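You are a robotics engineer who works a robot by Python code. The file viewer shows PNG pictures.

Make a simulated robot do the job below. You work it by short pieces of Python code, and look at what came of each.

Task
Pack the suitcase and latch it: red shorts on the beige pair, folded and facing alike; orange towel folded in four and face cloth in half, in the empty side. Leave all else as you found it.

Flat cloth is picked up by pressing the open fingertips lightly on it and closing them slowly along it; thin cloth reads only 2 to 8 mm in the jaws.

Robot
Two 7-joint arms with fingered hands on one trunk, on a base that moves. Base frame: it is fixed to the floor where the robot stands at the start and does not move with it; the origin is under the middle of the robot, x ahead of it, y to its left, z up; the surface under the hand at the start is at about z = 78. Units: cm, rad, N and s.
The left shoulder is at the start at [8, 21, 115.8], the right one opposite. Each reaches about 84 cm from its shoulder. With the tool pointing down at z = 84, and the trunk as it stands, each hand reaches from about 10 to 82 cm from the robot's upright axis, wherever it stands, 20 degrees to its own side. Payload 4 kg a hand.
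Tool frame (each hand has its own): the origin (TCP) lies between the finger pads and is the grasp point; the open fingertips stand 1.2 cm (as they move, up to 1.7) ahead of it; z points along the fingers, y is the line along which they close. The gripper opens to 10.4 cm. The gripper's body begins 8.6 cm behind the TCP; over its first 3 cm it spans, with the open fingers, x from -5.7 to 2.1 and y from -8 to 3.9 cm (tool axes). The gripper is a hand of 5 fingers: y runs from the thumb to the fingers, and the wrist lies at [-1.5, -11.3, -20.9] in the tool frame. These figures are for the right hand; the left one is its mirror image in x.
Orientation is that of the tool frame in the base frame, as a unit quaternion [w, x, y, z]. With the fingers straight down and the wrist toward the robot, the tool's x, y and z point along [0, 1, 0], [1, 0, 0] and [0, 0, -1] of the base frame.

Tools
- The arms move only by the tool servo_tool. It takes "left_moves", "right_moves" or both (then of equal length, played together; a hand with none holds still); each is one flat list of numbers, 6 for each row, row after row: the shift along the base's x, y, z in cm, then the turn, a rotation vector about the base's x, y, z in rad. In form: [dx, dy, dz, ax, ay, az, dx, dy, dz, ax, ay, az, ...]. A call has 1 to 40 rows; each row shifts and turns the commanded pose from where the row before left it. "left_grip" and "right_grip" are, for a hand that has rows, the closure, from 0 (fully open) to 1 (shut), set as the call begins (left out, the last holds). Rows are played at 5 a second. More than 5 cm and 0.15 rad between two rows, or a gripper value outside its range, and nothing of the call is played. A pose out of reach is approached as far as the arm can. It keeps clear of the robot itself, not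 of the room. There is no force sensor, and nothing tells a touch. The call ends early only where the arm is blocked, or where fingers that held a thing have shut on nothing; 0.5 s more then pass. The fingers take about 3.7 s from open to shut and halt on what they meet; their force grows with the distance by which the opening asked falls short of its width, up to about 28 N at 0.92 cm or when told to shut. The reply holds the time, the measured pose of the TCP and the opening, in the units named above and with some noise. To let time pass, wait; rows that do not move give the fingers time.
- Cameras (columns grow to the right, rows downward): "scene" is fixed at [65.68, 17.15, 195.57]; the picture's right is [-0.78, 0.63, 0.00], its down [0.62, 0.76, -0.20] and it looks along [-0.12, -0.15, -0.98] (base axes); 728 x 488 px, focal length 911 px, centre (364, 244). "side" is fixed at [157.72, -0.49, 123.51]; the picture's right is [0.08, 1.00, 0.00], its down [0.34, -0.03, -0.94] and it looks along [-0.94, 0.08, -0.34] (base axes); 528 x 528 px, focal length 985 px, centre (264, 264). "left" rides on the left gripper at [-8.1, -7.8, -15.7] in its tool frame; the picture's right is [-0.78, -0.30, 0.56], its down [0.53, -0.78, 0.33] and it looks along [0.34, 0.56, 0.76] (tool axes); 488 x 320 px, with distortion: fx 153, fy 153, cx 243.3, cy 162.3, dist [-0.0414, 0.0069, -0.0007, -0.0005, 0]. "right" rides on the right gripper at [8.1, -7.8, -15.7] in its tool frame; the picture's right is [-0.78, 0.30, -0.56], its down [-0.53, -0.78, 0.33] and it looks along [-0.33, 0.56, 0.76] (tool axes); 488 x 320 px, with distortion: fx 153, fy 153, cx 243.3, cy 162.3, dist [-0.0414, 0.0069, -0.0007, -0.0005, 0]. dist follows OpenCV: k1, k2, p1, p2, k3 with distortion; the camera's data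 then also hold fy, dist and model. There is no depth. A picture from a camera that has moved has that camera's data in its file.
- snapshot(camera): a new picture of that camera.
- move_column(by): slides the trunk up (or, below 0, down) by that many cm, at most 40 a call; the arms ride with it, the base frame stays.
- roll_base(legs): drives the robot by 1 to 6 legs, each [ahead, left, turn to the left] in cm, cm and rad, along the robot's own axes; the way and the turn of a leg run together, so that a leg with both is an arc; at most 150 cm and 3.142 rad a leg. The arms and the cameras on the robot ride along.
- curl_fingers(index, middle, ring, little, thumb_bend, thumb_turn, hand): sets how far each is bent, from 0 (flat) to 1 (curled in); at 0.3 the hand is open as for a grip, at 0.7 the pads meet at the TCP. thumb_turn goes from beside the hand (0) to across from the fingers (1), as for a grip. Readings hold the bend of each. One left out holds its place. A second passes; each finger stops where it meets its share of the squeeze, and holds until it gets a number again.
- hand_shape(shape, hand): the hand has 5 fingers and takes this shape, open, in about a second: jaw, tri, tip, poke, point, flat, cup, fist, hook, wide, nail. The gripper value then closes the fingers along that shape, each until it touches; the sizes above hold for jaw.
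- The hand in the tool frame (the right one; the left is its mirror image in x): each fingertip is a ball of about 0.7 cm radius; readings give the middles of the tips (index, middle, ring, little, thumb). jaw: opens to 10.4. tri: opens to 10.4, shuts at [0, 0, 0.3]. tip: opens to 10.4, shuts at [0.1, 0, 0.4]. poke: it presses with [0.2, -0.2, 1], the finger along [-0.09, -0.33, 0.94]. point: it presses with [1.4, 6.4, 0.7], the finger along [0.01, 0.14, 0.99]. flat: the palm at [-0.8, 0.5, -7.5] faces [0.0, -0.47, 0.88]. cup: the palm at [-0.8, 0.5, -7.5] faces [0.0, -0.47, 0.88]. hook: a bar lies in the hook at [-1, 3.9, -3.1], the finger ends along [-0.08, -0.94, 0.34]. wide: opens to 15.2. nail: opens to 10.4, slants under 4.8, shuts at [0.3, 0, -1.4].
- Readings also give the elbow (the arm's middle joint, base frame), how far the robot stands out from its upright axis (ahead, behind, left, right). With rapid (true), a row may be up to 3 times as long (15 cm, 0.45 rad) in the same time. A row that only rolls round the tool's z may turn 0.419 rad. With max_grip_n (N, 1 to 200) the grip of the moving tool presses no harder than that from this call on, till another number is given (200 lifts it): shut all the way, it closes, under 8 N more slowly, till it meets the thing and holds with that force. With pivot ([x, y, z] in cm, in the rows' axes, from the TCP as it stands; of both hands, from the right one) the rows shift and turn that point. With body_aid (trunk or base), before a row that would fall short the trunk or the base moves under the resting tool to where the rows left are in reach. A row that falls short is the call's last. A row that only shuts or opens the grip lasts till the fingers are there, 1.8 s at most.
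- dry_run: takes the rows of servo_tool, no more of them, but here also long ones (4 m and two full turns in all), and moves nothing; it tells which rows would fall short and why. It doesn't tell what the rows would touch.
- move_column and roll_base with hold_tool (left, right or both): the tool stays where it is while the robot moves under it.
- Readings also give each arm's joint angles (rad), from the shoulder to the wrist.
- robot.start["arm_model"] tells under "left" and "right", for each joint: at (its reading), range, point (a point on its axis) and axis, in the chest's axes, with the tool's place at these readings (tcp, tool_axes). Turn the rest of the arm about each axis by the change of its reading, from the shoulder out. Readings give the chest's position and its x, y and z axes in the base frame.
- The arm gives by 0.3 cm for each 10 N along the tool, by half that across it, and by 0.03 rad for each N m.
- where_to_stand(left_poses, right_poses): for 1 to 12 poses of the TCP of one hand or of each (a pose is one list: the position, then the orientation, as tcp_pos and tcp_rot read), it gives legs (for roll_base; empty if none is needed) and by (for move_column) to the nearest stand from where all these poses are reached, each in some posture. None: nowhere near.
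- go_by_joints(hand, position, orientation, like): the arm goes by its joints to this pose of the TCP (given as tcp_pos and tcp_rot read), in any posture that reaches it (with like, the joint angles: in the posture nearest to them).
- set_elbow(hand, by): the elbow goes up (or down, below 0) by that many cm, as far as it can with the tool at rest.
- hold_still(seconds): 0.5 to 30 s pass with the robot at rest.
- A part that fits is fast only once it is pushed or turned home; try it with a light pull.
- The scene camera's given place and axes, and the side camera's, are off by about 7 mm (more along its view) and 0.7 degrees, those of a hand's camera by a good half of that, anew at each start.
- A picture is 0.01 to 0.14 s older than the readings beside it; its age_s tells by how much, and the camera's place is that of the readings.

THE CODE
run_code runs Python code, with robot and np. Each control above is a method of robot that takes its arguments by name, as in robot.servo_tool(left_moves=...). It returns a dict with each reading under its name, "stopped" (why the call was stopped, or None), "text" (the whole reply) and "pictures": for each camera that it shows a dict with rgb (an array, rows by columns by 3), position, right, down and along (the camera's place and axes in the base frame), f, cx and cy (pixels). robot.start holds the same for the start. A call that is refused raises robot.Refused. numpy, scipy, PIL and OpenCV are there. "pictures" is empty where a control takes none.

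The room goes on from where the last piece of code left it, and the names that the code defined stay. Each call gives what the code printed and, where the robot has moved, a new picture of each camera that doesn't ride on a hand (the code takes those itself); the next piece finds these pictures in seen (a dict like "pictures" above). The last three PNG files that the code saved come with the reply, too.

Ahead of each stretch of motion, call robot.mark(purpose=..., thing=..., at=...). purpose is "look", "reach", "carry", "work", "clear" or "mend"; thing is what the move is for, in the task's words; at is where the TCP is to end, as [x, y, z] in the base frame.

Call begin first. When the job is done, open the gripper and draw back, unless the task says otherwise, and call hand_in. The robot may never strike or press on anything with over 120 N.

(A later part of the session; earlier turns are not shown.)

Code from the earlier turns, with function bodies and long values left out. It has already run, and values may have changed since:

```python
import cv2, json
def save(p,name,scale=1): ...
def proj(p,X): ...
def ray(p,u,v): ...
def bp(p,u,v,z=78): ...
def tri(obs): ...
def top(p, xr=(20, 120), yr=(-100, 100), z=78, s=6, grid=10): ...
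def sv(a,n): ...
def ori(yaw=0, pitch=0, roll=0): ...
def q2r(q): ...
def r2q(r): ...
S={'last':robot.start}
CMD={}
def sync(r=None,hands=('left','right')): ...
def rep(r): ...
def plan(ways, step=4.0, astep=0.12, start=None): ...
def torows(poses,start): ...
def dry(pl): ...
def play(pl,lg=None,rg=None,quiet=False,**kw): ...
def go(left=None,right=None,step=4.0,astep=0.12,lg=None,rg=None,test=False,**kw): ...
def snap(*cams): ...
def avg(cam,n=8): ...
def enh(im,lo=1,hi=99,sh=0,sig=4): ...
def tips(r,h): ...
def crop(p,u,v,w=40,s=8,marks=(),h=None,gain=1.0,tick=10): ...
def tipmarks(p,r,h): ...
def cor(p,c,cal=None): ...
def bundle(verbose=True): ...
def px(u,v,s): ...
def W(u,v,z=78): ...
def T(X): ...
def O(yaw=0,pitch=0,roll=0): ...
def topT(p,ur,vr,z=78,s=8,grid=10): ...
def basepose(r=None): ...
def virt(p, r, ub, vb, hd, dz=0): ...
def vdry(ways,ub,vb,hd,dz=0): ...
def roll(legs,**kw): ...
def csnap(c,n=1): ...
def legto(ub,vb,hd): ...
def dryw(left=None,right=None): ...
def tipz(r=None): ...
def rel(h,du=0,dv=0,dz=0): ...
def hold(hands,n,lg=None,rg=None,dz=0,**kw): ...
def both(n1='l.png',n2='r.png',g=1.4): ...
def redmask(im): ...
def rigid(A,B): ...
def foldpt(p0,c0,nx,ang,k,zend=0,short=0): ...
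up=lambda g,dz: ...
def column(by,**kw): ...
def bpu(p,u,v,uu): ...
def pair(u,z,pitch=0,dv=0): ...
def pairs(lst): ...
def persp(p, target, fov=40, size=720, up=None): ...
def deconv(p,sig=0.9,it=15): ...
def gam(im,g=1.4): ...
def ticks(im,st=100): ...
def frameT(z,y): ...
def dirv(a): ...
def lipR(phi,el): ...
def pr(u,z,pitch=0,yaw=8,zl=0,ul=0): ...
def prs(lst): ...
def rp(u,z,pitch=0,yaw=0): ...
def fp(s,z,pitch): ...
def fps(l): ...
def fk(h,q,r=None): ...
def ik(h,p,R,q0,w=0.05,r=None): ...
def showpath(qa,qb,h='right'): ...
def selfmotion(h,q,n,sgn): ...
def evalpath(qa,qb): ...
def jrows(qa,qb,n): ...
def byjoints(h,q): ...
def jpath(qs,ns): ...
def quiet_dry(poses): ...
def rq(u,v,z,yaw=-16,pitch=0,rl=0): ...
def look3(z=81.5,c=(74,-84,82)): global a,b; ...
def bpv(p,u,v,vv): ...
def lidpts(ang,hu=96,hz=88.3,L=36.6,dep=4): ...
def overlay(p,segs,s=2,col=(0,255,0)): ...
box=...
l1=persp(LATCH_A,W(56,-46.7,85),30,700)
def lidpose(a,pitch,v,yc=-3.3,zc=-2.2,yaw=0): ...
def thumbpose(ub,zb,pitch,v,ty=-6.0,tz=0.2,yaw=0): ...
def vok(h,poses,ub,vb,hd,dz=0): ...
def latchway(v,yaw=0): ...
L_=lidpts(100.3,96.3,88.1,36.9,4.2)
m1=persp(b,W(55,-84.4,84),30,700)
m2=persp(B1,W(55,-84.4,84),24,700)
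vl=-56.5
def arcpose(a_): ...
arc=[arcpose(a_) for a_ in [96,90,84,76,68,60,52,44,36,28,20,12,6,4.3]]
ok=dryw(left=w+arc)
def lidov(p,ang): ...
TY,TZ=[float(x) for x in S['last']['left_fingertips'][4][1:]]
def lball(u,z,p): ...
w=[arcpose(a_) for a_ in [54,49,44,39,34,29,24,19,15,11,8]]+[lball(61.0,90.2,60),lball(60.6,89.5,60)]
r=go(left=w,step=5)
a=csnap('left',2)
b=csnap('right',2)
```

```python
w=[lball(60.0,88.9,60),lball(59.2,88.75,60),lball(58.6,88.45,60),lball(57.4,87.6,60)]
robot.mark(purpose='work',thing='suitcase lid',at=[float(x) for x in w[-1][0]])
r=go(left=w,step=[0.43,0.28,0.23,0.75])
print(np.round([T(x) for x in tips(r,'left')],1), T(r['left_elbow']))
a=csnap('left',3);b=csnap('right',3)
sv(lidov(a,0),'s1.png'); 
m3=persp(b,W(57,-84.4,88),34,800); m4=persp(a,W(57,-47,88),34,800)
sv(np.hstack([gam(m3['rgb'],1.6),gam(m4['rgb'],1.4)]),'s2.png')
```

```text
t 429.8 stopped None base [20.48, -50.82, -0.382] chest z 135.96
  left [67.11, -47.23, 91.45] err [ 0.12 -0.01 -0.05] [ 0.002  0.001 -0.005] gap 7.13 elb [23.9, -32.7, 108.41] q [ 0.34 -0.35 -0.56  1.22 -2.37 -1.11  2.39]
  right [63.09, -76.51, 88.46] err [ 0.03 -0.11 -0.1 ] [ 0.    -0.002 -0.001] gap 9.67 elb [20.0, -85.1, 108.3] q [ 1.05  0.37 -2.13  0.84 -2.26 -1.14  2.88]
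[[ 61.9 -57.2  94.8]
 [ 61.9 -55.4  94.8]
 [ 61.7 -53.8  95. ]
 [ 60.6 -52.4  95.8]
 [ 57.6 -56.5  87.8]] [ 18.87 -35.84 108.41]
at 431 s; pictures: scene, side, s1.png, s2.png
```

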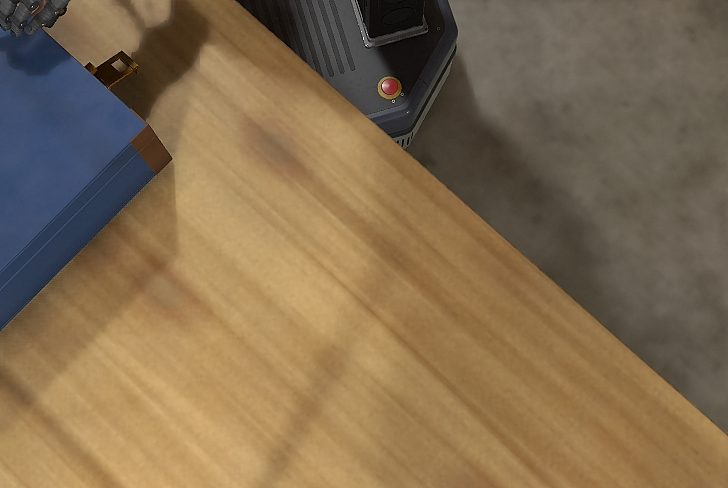

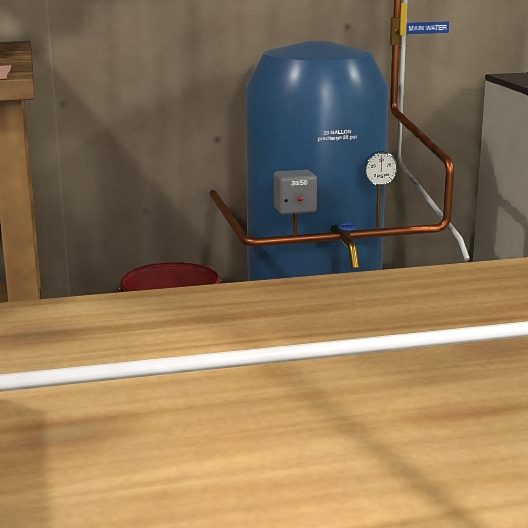

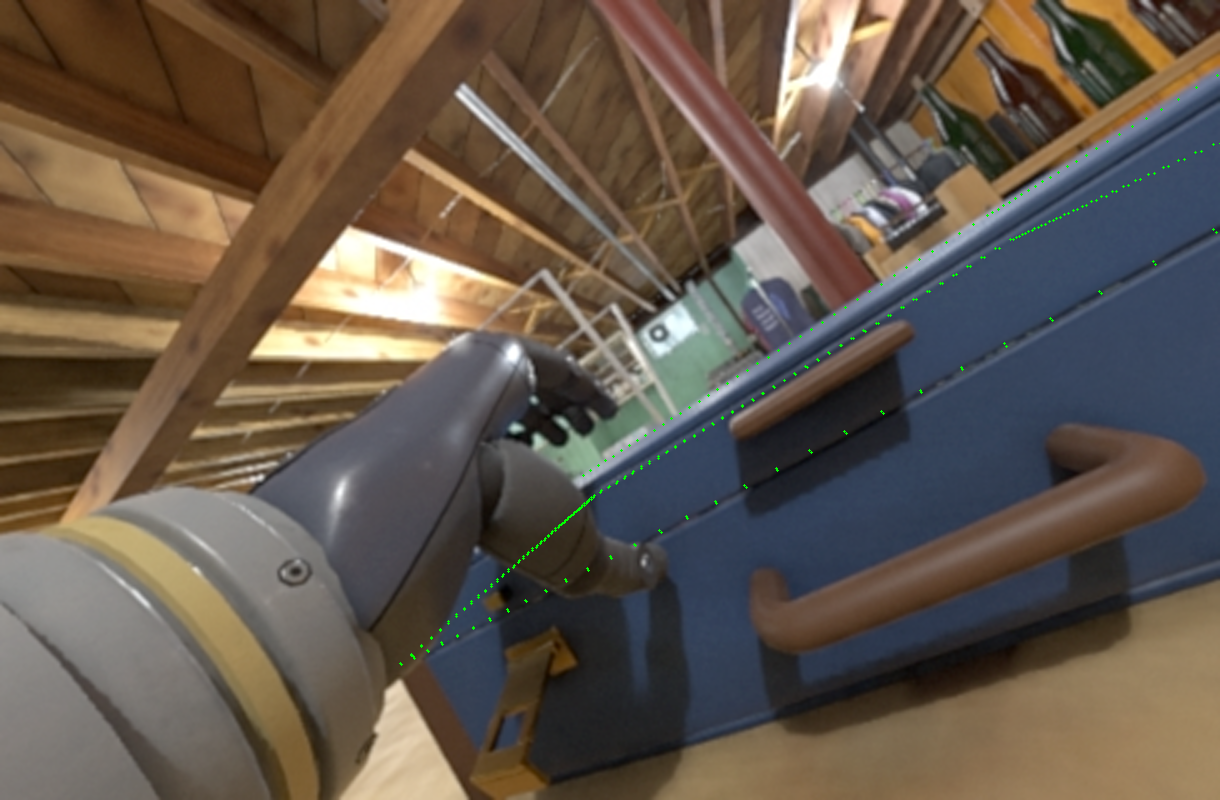

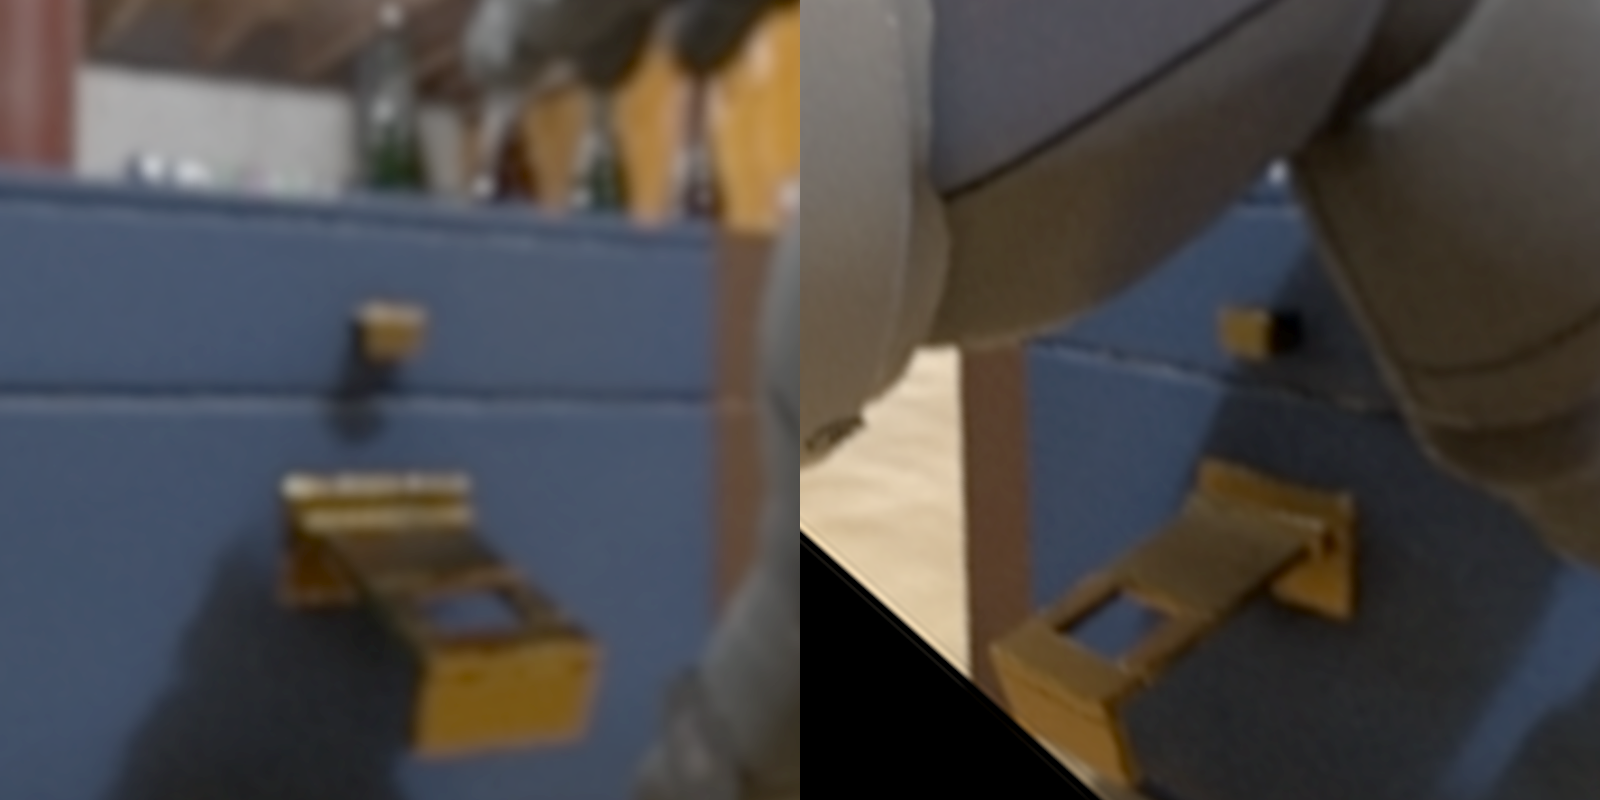

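```python
for nm,obs in dict(pinL=[(m1,200,232),(m2,303,135)],pinR=[(m1,370,225),(m2,490,142)],tipL=[(m1,328,368),(m2,297,402)],tipR=[(m1,492,348),(m2,472,406)],lipL=[(m1,315,460),(m2,300,426)],lipR=[(m1,478,441),(m2,468,431)]).items():
    X,e=tri(obs); print('R',nm,T(X),e)
print('peg R',bpu(m3,395,335,58.3),'top',bpu(m3,395,186,59.4),'seam',bpu(m3,385,393,59.4))
for nm,obs in dict(tipL=[(m4,192,650),(l1,165,570)],tipR=[(m4,313,703),(l1,450,650)],pinR=[(m4,524,528),(l1,615,180)]).items():
    X,e=tri(obs); print('L',nm,T(X),e)
print('lip',bpv(m4,335,790,-48.5),bpv(m4,218,720,-45.5),'peg',bpu(m4,445,332,58.3))
print('lid top',[bpu(a,*px(x,y,2.5),59.6) for x,y in [(870,300),(700,412),(1100,160)]])
```

```text
R pinL [ 58.83 -83.28  85.72] [array([1.3, 0.7]), array([-1.2, -0.9])]
R pinR [ 58.78 -86.84  85.74] [array([0., 0.]), array([-0., -0.])]
R tipL [ 53.84 -83.47  83.94] [array([3.5, 1.7]), array([-2.5, -2.3])]
R tipR [ 53.9  -86.58  84.  ] [array([4. , 1.8]), array([-2.9, -3. ])]
R lipL [ 54.46 -83.48  82.34] [array([0.3, 0.2]), array([-0.2, -0.2])]
R lipR [ 54.54 -86.67  82.28] [array([-0.8, -0.4]), array([0.5, 0.6])]
peg R [ 58.3  -84.91  89.24] top [ 59.4  -85.42  92.27] seam [ 59.4  -85.2   88.16]
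L tipL [ 53.35 -45.48  83.78] [array([-5.1, -0.5]), array([ 6.7, -5.3])]
L tipR [ 53.47 -48.69  83.84] [array([-10.9,   0.1]), array([12.9, -9.7])]
L pinR [ 58.28 -48.75  85.73] [array([-5.6,  1.6]), array([ 9.4, -6.1])]
lip [ 54.26 -48.5   81.99] [ 53.94 -45.5   82.27] peg [ 58.3  -46.78  89.07]
lid top [array([ 59.6 , -69.72,  92.03]), array([ 59.6 , -61.68,  91.88]), array([ 59.6 , -77.69,  91.83])]
at 431 s; pictures: none, as the robot has not moved
```

```python
r=S['last']; pR=np.array(r['right_tcp_pos']); RR=q2r(r['right_tcp_rot'])
s_=50; ys=np.arange(-10,2,1/s_); zs=np.arange(-10,3,1/s_); Y,Z=np.meshgrid(ys,zs)
X=pR+RR.apply(np.stack([0*Y,Y,Z],-1).reshape(-1,3)); uv,d=proj(b,X); uv=uv.reshape(*Y.shape,2).astype(np.float32)
im=gam(cv2.remap(b['rgb'],uv[...,0],uv[...,1],cv2.INTER_CUBIC),1.8)
for y in range(-10,2): cv2.line(im,((y+10)*s_,0),((y+10)*s_,im.shape[0]),(255,255,0),1); cv2.putText(im,str(y),((y+10)*s_+2,12),0,0.4,(255,255,0),1)
for z in range(-10,3): cv2.line(im,(0,(z+10)*s_),(im.shape[1],(z+10)*s_),(0,255,255),1); cv2.putText(im,str(z),(2,(z+10)*s_+14),0,0.4,(0,255,255),1)
sv(im,'s1.png'); print(r['right_fingertips'],r['right_bend'])
```

```text
[[0.61, 5.7, 0.3], [-1.09, 5.88, 0.4], [-2.77, 5.93, -0.02], [-4.26, 5.73, -1.91], [-0.04, -5.86, 0.12]] [0.31, 0.3, 0.3, 0.3, 0.35, 0.97]
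at 431 s; pictures: s1.png
```

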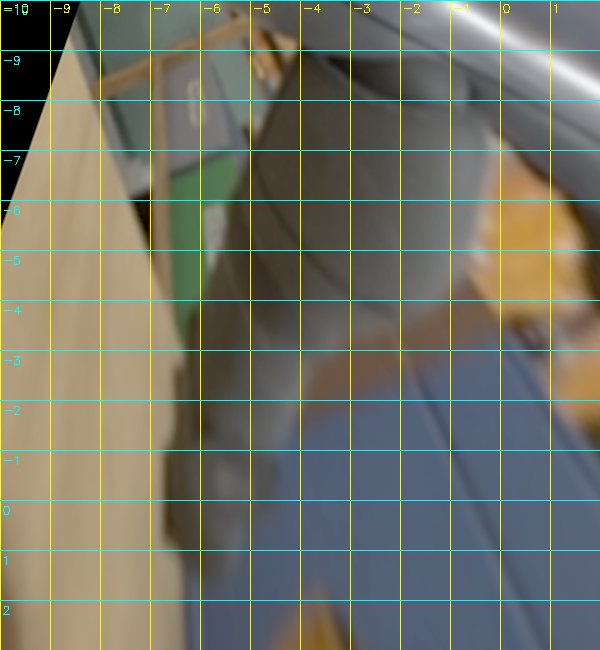

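```python
ft=np.array(S['last']['left_fingertips']); fm=(ft[0]+ft[1])/2
def fpose(u,v,z,pitch,f,yaw=0):
    R=O(yaw,pitch); return (W(u,v,z)-R.apply(f),R)
w=[fpose(62.8,-56.2,93.6,52,fm),fpose(63.3,-56.2,92.5,48,fm)]
print(T(w[-1][0]+w[-1][1].apply(ft[4])))
robot.mark(purpose='work',thing='suitcase lid',at=[float(x) for x in w[-1][0]])
r=go(left=w,step=[1,0.6],astep=0.07)
print(np.round([T(x) for x in tips(r,'left')],2),r['left_bend'])
robot.mark(purpose='reach',thing='right latch',at=[float(x) for x in CMD['right'][0]])
r=robot.curl_fingers(index=0.14,middle=0.14,ring=0.14,little=0.14,thumb_bend=0.5,hand='right'); S['last']=r
print(r['right_fingertips'],r['right_bend']); print(np.round([T(x) for x in tips(r,'right')],2))
b=csnap('right',4)
def thumbview(p,h):
    r=S['last']; pR=np.array(r[h+'_tcp_pos']); RR=q2r(r[h+'_tcp_rot'])
    s_=50; ys=np.arange(-10,2,1/s_); zs=np.arange(-10,3,1/s_); Y,Z=np.meshgrid(ys,zs)
    X=pR+RR.apply(np.stack([0*Y+r[h+'_fingertips'][4][0],Y,Z],-1).reshape(-1,3)); uv,d=proj(p,X); uv=uv.reshape(*Y.shape,2).astype(np.float32)
    im=gam(cv2.remap(p['rgb'],uv[...,0],uv[...,1],cv2.INTER_CUBIC),1.8)
    for y in range(-10,2): cv2.line(im,((y+10)*s_,0),((y+10)*s_,im.shape[0]),(255,255,0),1); cv2.putText(im,str(y),((y+10)*s_+2,12),0,0.4,(255,255,0),1)
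    for z in range(-10,3): cv2.line(im,(0,(z+10)*s_),(im.shape[1],(z+10)*s_),(0,255,255),1); cv2.putText(im,str(z),(2,(z+10)*s_+14),0,0.4,(0,255,255),1)
    return im
sv(thumbview(b,'right'),'s1.png'); sv(gam(persp(b,W(53,-85,86),50,800)['rgb'],1.6),'s2.png')
```

```text
[ 57.64 -56.42  86.55]
t 431.8 stopped None base [20.48, -50.82, -0.382] chest z 135.88
  left [67.97, -47.06, 89.82] err [ 0.14 -0.03  0.07] [-0.001 -0.003  0.002] gap 7.16 elb [22.4, -34.0, 108.9] q [ 0.44 -0.4  -0.57  1.37 -2.23 -0.84  2.23]
  right [63.08, -76.52, 88.47] err [ 0.02 -0.12 -0.09] [ 0.    -0.002 -0.001] gap 9.67 elb [19.9, -85.1, 108.3] q [ 1.05  0.37 -2.13  0.85 -2.26 -1.14  2.88]
[[ 63.49 -57.06  92.74]
 [ 63.53 -55.4   92.78]
 [ 63.25 -53.7   92.88]
 [ 62.34 -52.31  93.87]
 [ 57.78 -56.48  86.6 ]] [0.43, 0.43, 0.44, 0.44, 0.42, 0.99]
[[0.95, 7.82, -0.73], [-1.09, 8.66, -0.32], [-3.01, 8.16, -1.02], [-4.78, 6.81, -2.73], [0.39, -3.47, 0.2]] [0.15, 0.14, 0.14, 0.14, 0.37, 1.0]
[[ 53.96 -84.34  95.9 ]
 [ 54.31 -86.47  96.5 ]
 [ 53.14 -88.22  96.33]
 [ 50.75 -89.59  95.79]
 [ 50.19 -84.23  85.21]]
at 434 s; pictures: scene, side, s1.png, s2.png
```

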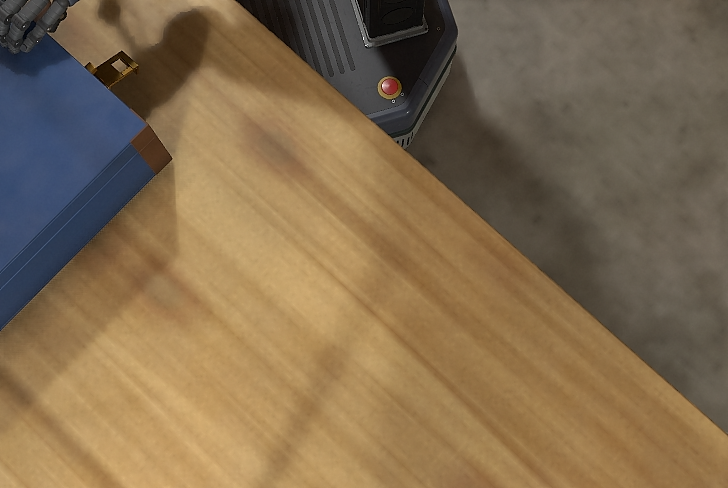

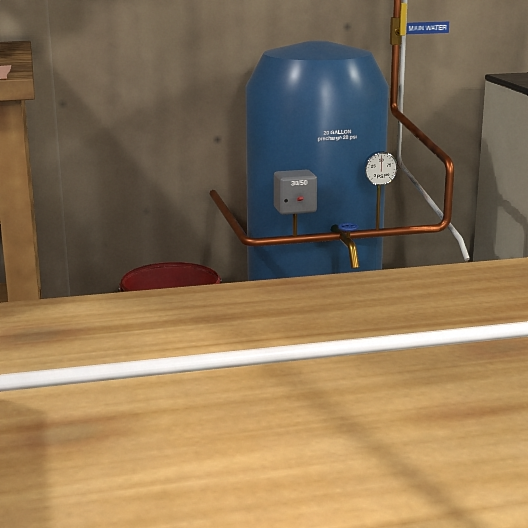

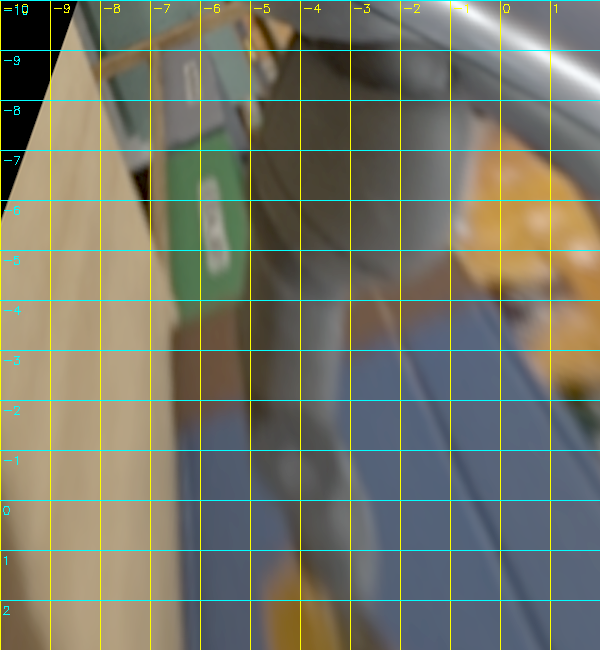

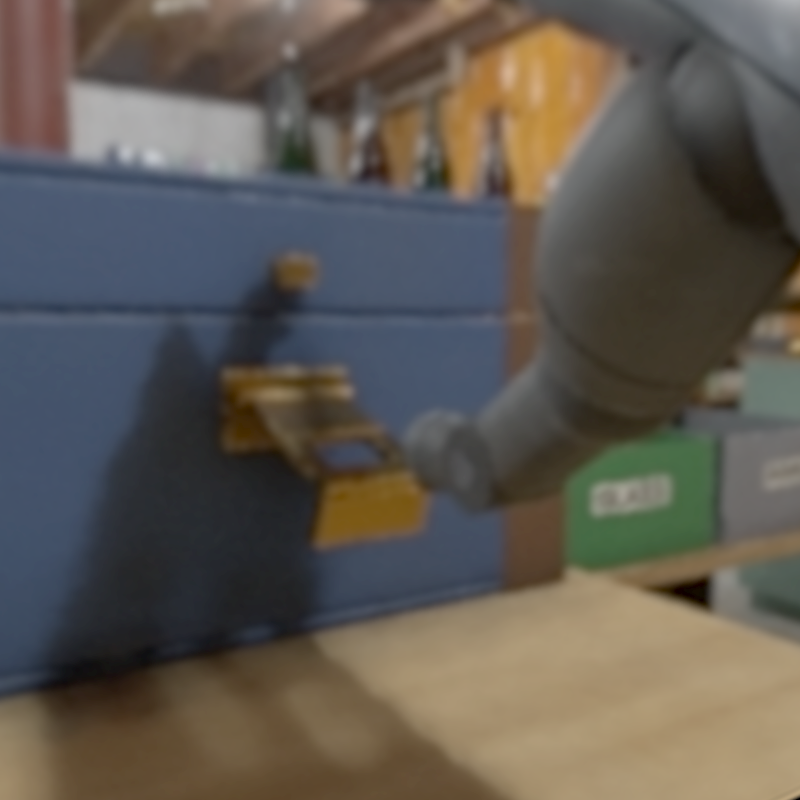

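```python
r=robot.curl_fingers(index=0.0,middle=0.0,ring=0.0,little=0.0,hand='right'); S['last']=r
print(r['right_fingertips'])
def padpt(h):
    t=np.array(S['last'][h+'_fingertips'][4]); return t+np.array([0,0.32,-1.3])
PIN={'right':(58.8,-85.05,85.55),'left':(58.4,-47.05,85.5)}; YAW={'right':-10,'left':0}
def lp(h,psi,pitch=None,du=0,dz=0):
    u0,v0,z0=PIN[h]; p=np.interp(psi,[-37.5,0,30,55,72.6],[60,56,42,26,16]) if pitch is None else pitch
    return fpose(u0-5.35*np.cos(np.radians(psi))+du,v0,z0+5.35*np.sin(np.radians(psi))+dz,p,PAD[h],YAW[h])
PAD={'right':padpt('right')}
app=[lp('right',-37.5,62,-4.2,0.6),lp('right',-37.5,60,-2.4,-0.6),lp('right',-37.5,60,0,-0.6)]
sw=[lp('right',x) for x in [-37.5,-28,-18,-8,2,12,22,32,42,52,60,66,72.6]]
ft=np.array(r['right_fingertips'])
for p,R in app+sw[::3]: print([T(p+R.apply(f))[[0,2]].tolist() for f in ft[[0,1,4]]],'wrist',T(p+R.apply([-1.5,-11.3,-20.9])))
ok=dryw(right=app+sw)
clear=all(T(p+R.apply(f))[2]>93.2 or T(p+R.apply(f))[0]<58.3 for p,R in app+sw for f in ft[:4])
print(ok,clear)
if ok and clear:
    robot.mark(purpose='reach',thing='right latch',at=[float(x) for x in app[-1][0]])
    r=go(right=app,step=[2,1.2,0.9])
    print(np.round([T(x) for x in tips(r,'right')],2))
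    b=csnap('right',3); sv(gam(persp(b,W(55,-85,85),45,800)['rgb'],1.6),'s2.png')
```

```text
[[1.13, 9.3, -2.05], [-1.16, 10.52, -1.84], [-3.21, 9.72, -2.34], [-5.32, 7.64, -3.68], [0.93, -3.42, 0.26]]
[[55.25, 94.32], [55.59, 95.29], [51.34, 82.0]] wrist [ 28.87 -83.73  84.98]
[[57.43, 92.94], [57.82, 93.89], [53.11, 80.77]] wrist [ 30.76 -83.74  84.52]
[[59.83, 92.94], [60.22, 93.89], [55.51, 80.77]] wrist [ 33.16 -83.74  84.52]
[[59.83, 93.54], [60.22, 94.49], [55.51, 81.37]] wrist [ 33.16 -83.74  85.12]
[[59.38, 95.74], [59.81, 96.65], [54.4, 83.83]] wrist [ 32.29 -83.78  88.8 ]
[[61.69, 97.14], [62.27, 97.87], [54.54, 86.42]] wrist [ 33.78 -83.98  95.54]
[[65.87, 96.46], [66.63, 96.85], [55.83, 88.47]] wrist [ 38.79 -84.57 103.47]
[[68.7, 95.04], [69.51, 95.18], [57.25, 89.32]] wrist [ 43.62 -85.12 107.49]
every row is in reach
True False
at 435 s; pictures: scene, side
```

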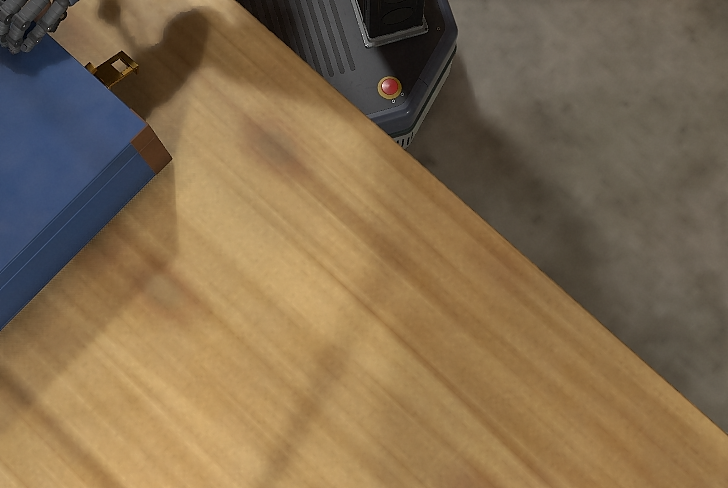

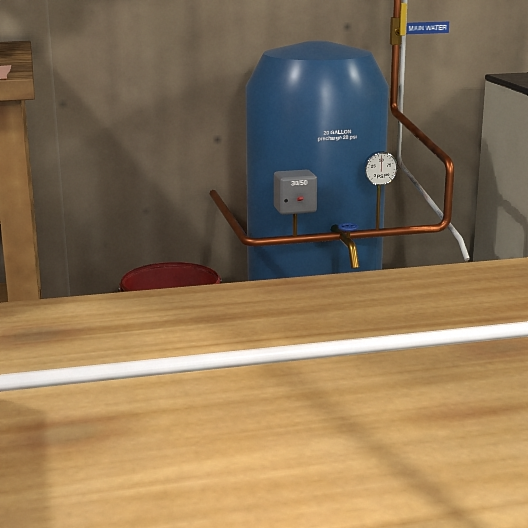

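```python
def lp(h,psi,pitch=None,du=0,dz=0):
    u0,v0,z0=PIN[h]; p=np.interp(psi,[-37.5,0,30,55,72.6],[63,57,42,26,16]) if pitch is None else pitch
    return fpose(u0-5.35*np.cos(np.radians(psi))+du,v0,z0+5.35*np.sin(np.radians(psi))+dz,p,PAD[h],YAW[h])
app=[lp('right',-37.5,64,-4.2,0.5),lp('right',-37.5,63,-2.4,-0.55),lp('right',-37.5,63,-0.1,-0.4)]
sw=[lp('right',x) for x in [-37.5,-28,-18,-8,2,12,22,32,42,52,60,66,72.6]]
for p,R in app[-1:]: print([T(p+R.apply(f))[[0,2]].tolist() for f in ft],'wrist',T(p+R.apply([-1.5,-11.3,-20.9])))
if dryw(right=app+sw):
    robot.mark(purpose='reach',thing='right latch',at=[float(x) for x in app[-1][0]])
    r=go(right=app,step=[2,1.2,0.9])
    print(np.round([T(x) for x in tips(r,'right')],2))
    b=csnap('right',3); sv(gam(persp(b,W(55,-85,85),45,800)['rgb'],1.6),'s2.png')
```

```text
[[59.15, 93.4], [59.48, 94.39], [58.33, 93.91], [55.86, 92.66], [55.45, 81.02]] wrist [ 32.94 -83.72  83.6 ]
every row is in reach
t 437.6 stopped None base [20.48, -50.82, -0.382] chest z 135.88
  left [67.95, -47.04, 89.8] err [ 0.12 -0.01  0.05] [-0.001 -0.005 -0.   ] gap 7.13 elb [22.5, -34.0, 108.9] q [ 0.44 -0.4  -0.57  1.36 -2.23 -0.84  2.24]
  right [68.68, -77.2, 84.08] err [ 0.08 -0.02 -0.1 ] [ 0.002 -0.001  0.003] gap 13.31 elb [31.7, -83.3, 110.1] q [ 0.21  0.5  -2.04  0.38 -1.57 -1.3   3.02]
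[[ 58.9  -85.51  94.05]
 [ 59.5  -88.16  94.4 ]
 [ 58.4  -89.98  93.8 ]
 [ 55.99 -91.75  92.53]
 [ 54.93 -85.81  79.8 ]]
at 438 s; pictures: scene, side, s2.png
```

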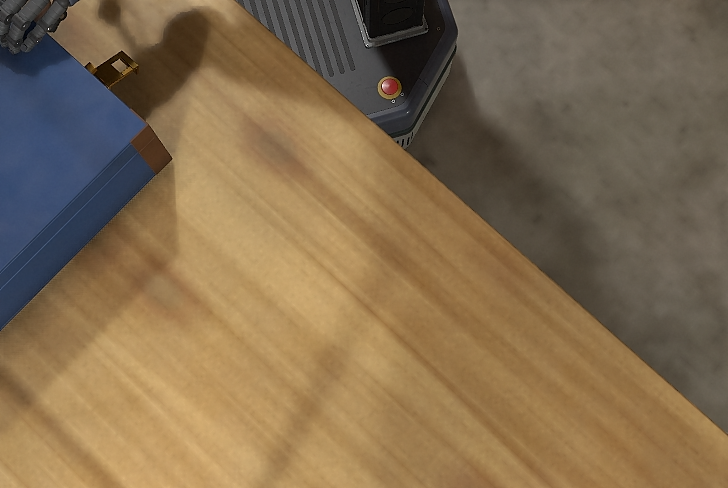

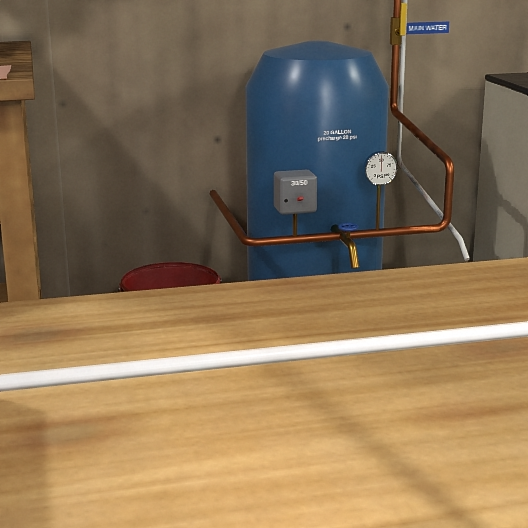

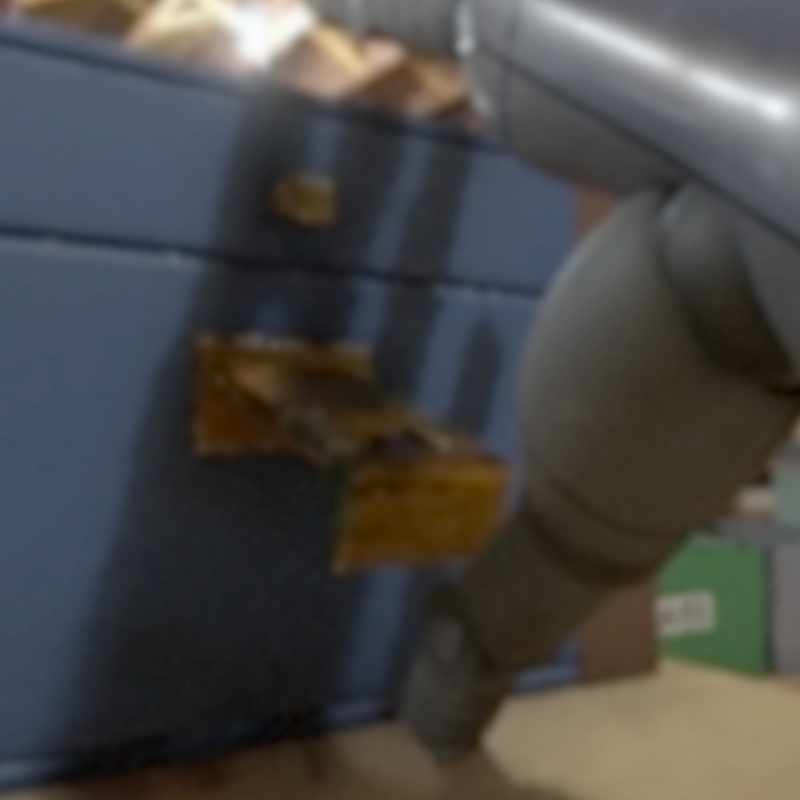

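```python
print(S['last']['right_fingertips'],S['last']['right_bend'],S['last']['right_shape'])
b=csnap('right',4)
sv(thumbview(b,'right'),'s1.png'); m5=persp(b,W(55,-85,82.5),36,900); sv(gam(m5['rgb'],2.0),'s2.png')
rr=robot.dry_run(right_moves=[0,0,0,0,0,0]); print(rr['text'])
```

```text
[[1.28, 9.81, -2.69], [-1.22, 10.6, -1.92], [-3.21, 9.72, -2.34], [-5.36, 7.66, -3.61], [0.28, -4.64, 0.32]] [0.0, 0.0, 0.0, 0.0, 0.32, 1.0] fingers
every row is in reach
right fingertips at the last pose, as now bent (base frame): [[70.9, -76.1, 94.0], [71.8, -78.4, 94.4], [70.9, -80.5, 93.8], [68.8, -82.5, 92.5], [66.9, -76.9, 79.7]]
at 438 s; pictures: scene, side, s1.png, s2.png
```

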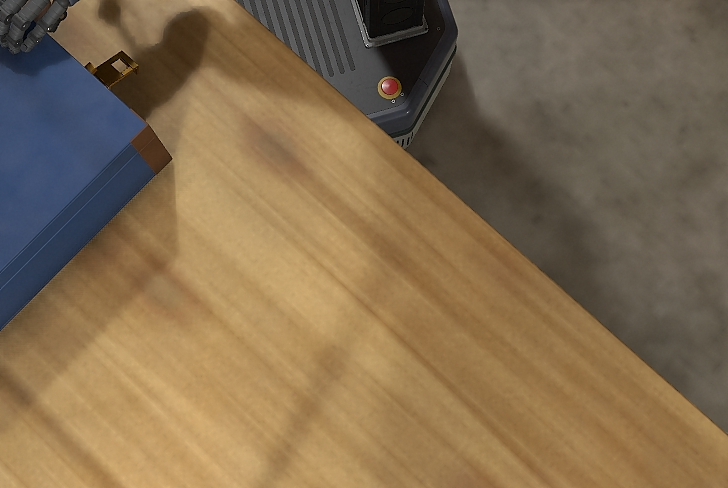

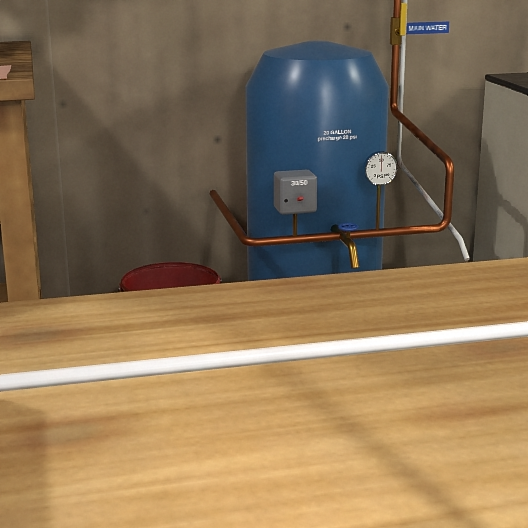

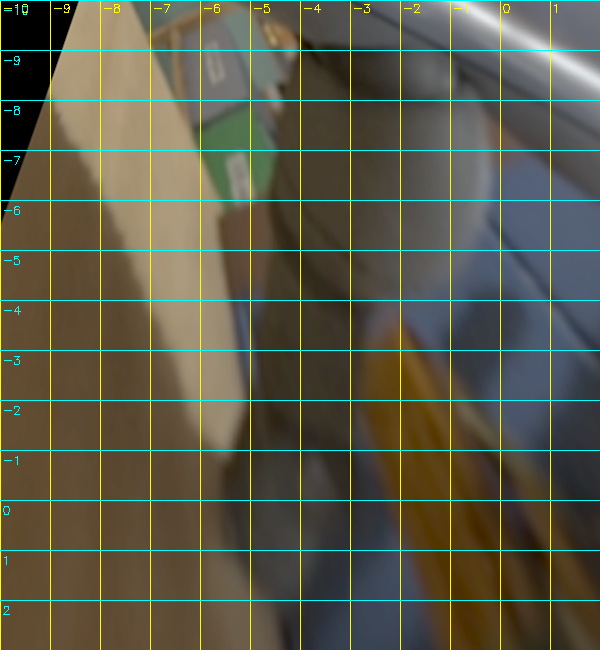

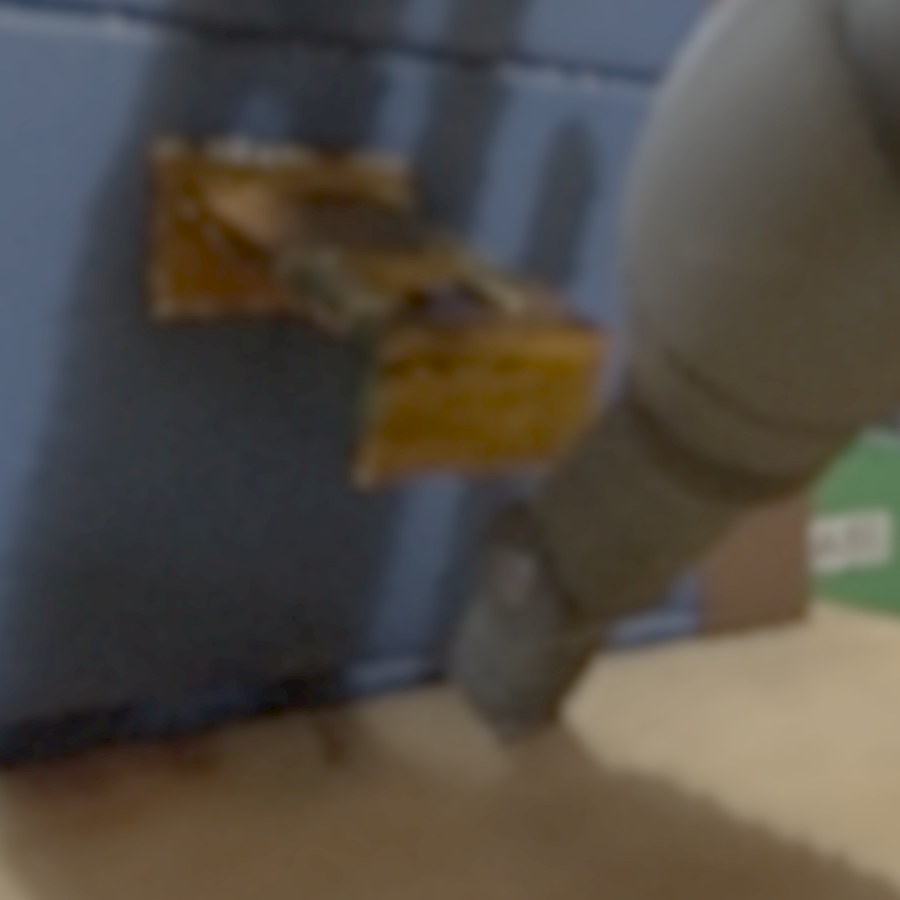

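```python
robot.mark(purpose='work',thing='right latch',at=[float(x) for x in CMD['right'][0]])
r=robot.curl_fingers(thumb_bend=0.47,hand='right'); S['last']=r; rep(r)
print(r['right_fingertips'],r['right_bend']); print(np.round([T(x) for x in tips(r,'right')],2))
b=csnap('right',4)
sv(thumbview(b,'right'),'s1.png'); m5=persp(b,W(55,-85,82.5),36,900); sv(gam(m5['rgb'],2.0),'s2.png')
rr=robot.dry_run(right_moves=[0,0,0,0,0,0]); print(rr['text'])
```

```text
t 438.8 stopped None base [20.48, -50.82, -0.382] chest z 135.88
  left [67.96, -47.04, 89.79] err [ 0.13 -0.01  0.04] [-0.001 -0.005 -0.   ] gap 6.99 elb [22.5, -34.0, 108.9] q [ 0.44 -0.4  -0.57  1.36 -2.23 -0.84  2.23]
  right [68.67, -77.2, 84.08] err [ 0.07 -0.02 -0.1 ] [ 0.003 -0.002  0.002] gap 13.53 elb [31.7, -83.3, 110.1] q [ 0.21  0.5  -2.04  0.38 -1.57 -1.3   3.02]
[[1.28, 9.81, -2.69], [-1.22, 10.6, -1.92], [-3.21, 9.72, -2.34], [-5.36, 7.66, -3.61], [0.13, -4.92, 0.43]] [0.0, 0.0, 0.0, 0.0, 0.32, 1.0]
[[ 58.88 -85.52  94.05]
 [ 59.48 -88.17  94.4 ]
 [ 58.37 -89.99  93.8 ]
 [ 55.97 -91.75  92.53]
 [ 54.87 -85.94  79.5 ]]
every row is in reach
right fingertips at the last pose, as now bent (base frame): [[70.9, -76.1, 94.0], [71.8, -78.4, 94.4], [70.9, -80.5, 93.8], [68.8, -82.5, 92.5], [66.9, -77.0, 79.5]]
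at 439 s; pictures: scene, side, s1.png, s2.png
```

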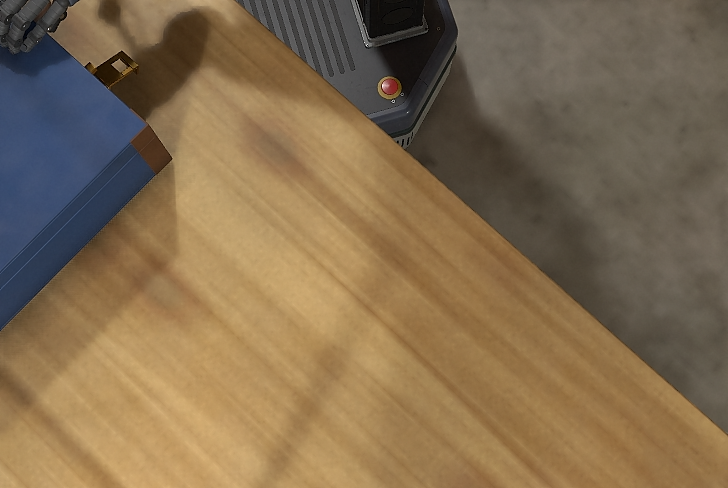

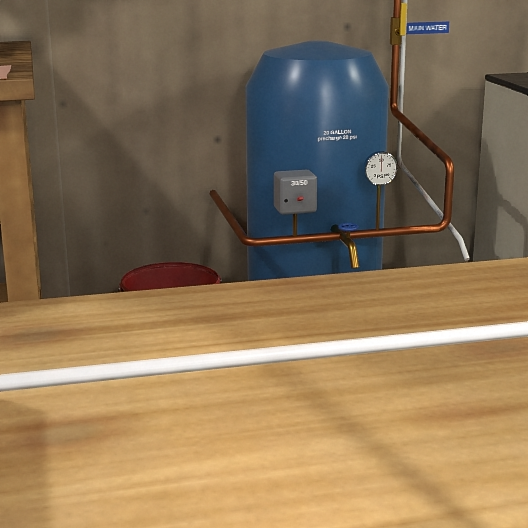

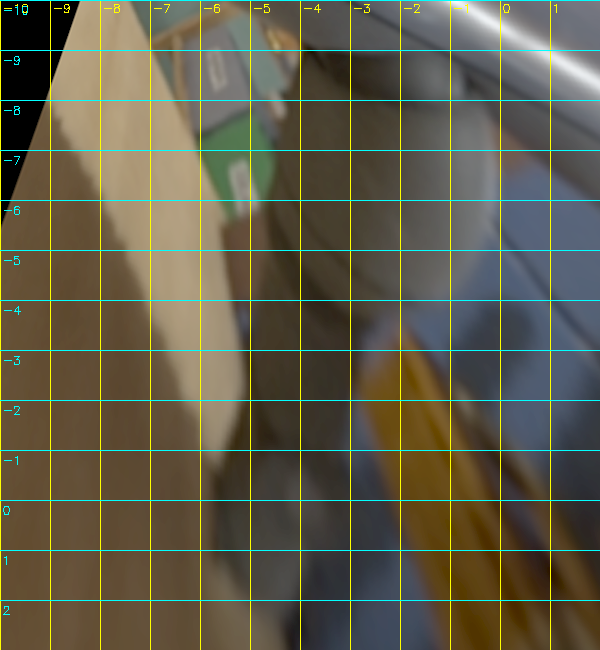

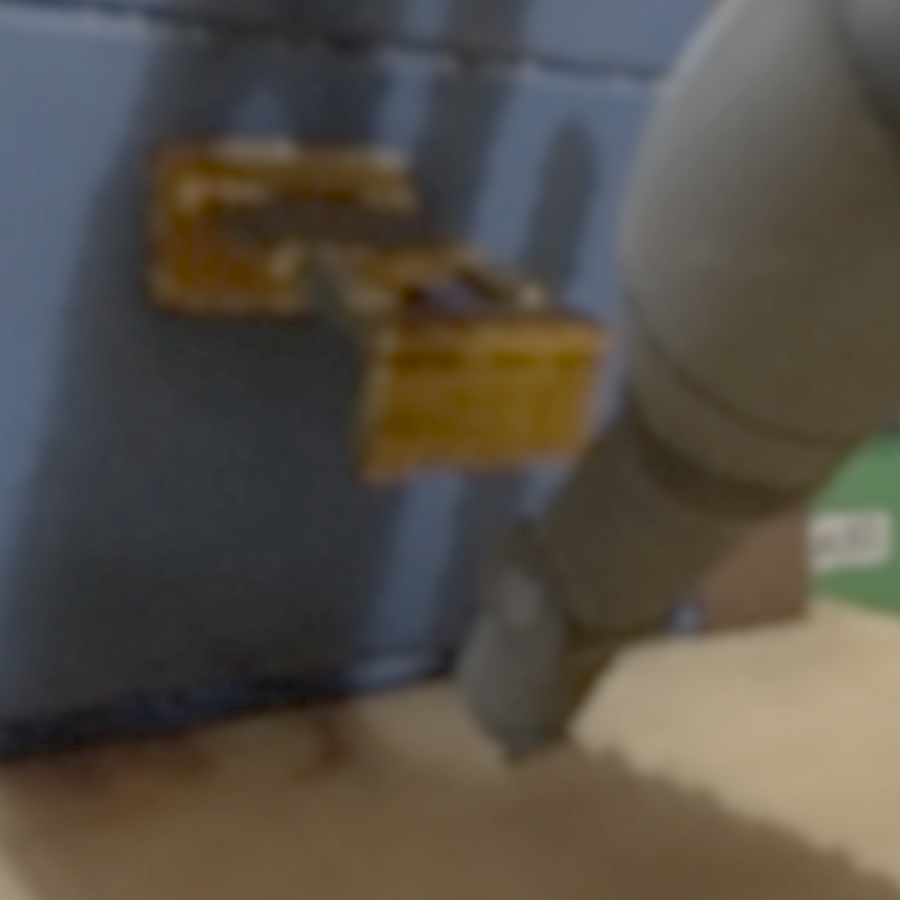

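```python
r=robot.curl_fingers(thumb_bend=0.64,hand='right'); S['last']=r; rep(r)
print(r['right_fingertips'],r['right_bend']); print(np.round([T(x) for x in tips(r,'right')],2))
b=csnap('right',4)
sv(thumbview(b,'right'),'s1.png'); m5=persp(b,W(55,-85,82.5),36,900); sv(gam(m5['rgb'],2.0),'s2.png')
rr=robot.dry_run(right_moves=[0,0,0,0,0,0]); print(rr['text'])
```

```text
t 440.3 stopped None base [20.48, -50.82, -0.382] chest z 135.88
  left [67.97, -47.05, 89.79] err [ 0.14 -0.02  0.04] [-0.001 -0.005 -0.   ] gap 7.05 elb [22.5, -34.0, 108.9] q [ 0.44 -0.4  -0.57  1.36 -2.23 -0.84  2.23]
  right [68.67, -77.21, 84.04] err [ 0.07 -0.03 -0.14] [-0.005  0.003  0.   ] gap 12.8 elb [31.7, -83.4, 110.1] q [ 0.22  0.51 -2.05  0.39 -1.57 -1.29  3.  ]
[[1.28, 9.81, -2.69], [-1.22, 10.6, -1.92], [-3.21, 9.72, -2.34], [-5.36, 7.66, -3.61], [-0.06, -4.19, 0.49]] [0.0, 0.0, 0.0, 0.0, 0.32, 1.0]
[[ 58.94 -85.47  93.99]
 [ 59.54 -88.11  94.35]
 [ 58.43 -89.94  93.77]
 [ 56.01 -91.7   92.53]
 [ 55.19 -86.23  80.09]]
every row is in reach
right fingertips at the last pose, as now bent (base frame): [[70.9, -76.1, 94.0], [71.8, -78.4, 94.4], [70.9, -80.5, 93.8], [68.8, -82.5, 92.5], [67.2, -77.3, 80.1]]
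at 440 s; pictures: scene, side, s1.png, s2.png
```

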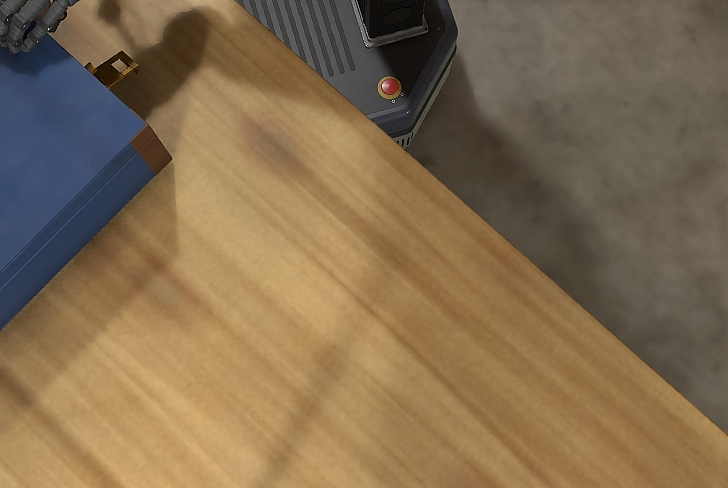

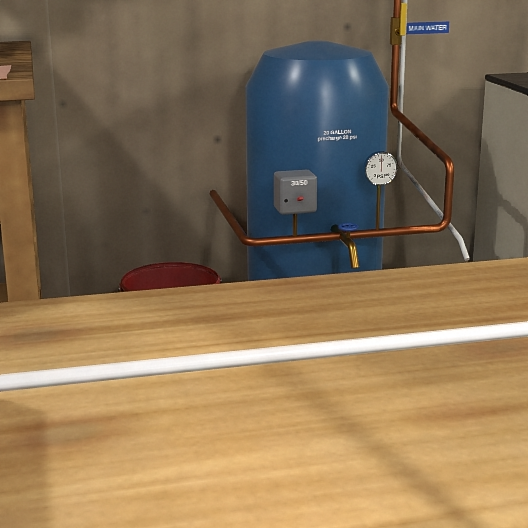

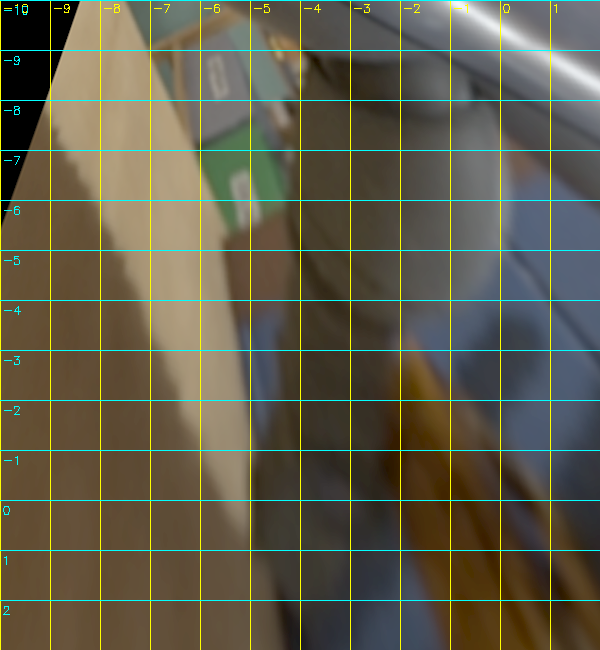

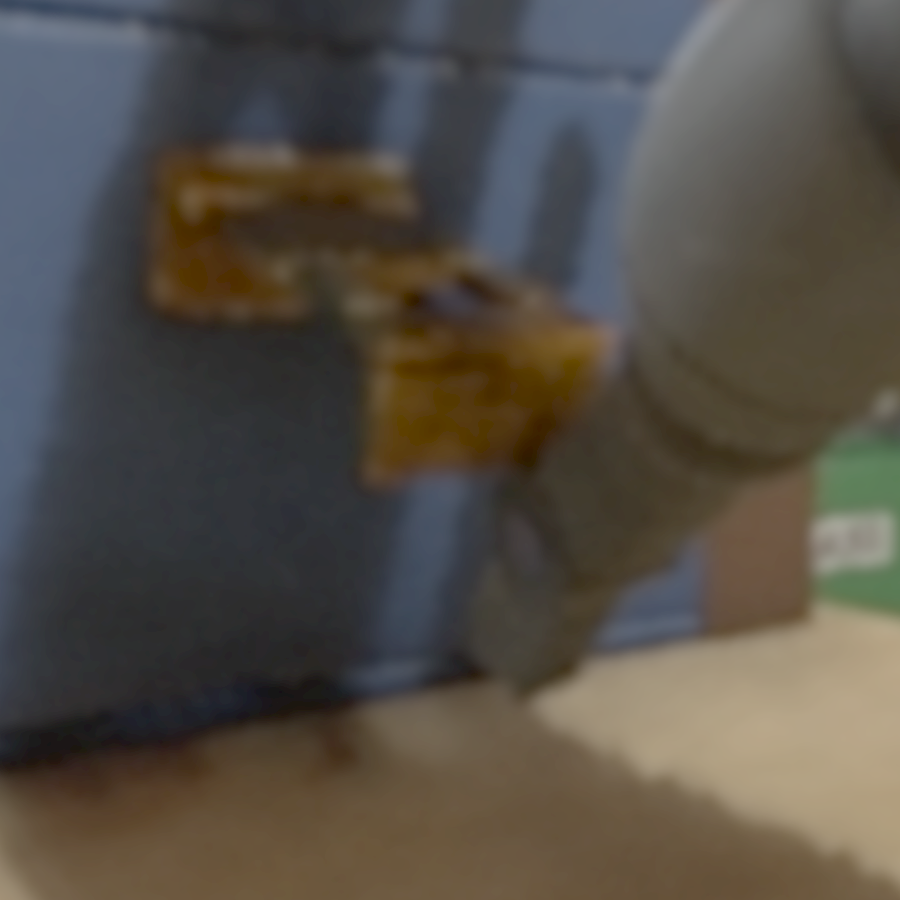

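```python
p0,R0=CMD['right']
PAD['right']=R0.inv().apply(W(54.55,-85.9,82.3)-p0); print(PAD['right'])
PIN['right']=(58.8,-85.9,85.55)
w=[lp('right',-32,64,-0.05),lp('right',-26,65.3,-0.1),lp('right',-20,66.5,-0.15)]
robot.mark(purpose='work',thing='right latch',at=[float(x) for x in w[-1][0]])
r=go(right=w,step=0.35)
print(r['right_fingertips'][4],r['right_bend']); print(np.round([T(x) for x in tips(r,'right')],2))
b=csnap('right',4)
sv(thumbview(b,'right'),'s1.png'); m5=persp(b,W(55,-85,84),40,900); sv(gam(m5['rgb'],2.0),'s2.png')
```

```text
[ 0.10931281 -2.62823984 -1.01033475]
t 441.3 stopped None base [20.48, -50.82, -0.382] chest z 135.88
  left [67.96, -47.04, 89.79] err [ 0.13 -0.01  0.04] [-0.001 -0.005 -0.   ] gap 7.05 elb [22.5, -34.0, 108.9] q [ 0.44 -0.4  -0.57  1.36 -2.23 -0.84  2.23]
  right [68.64, -77.19, 84.15] err [ 3.94  0.1  -2.24] [0.013 1.165 0.024] gap 12.82 elb [31.6, -83.7, 110.2] q [ 0.24  0.51 -2.06  0.41 -1.58 -1.29  3.  ]
[-0.06, -4.19, 0.49] [0.0, 0.0, 0.0, 0.0, 0.32, 1.0]
[[ 58.92 -85.46  94.1 ]
 [ 59.52 -88.1   94.46]
 [ 58.41 -89.93  93.87]
 [ 56.   -91.69  92.63]
 [ 55.15 -86.21  80.2 ]]
at 441 s; pictures: scene, side, s1.png, s2.png
```

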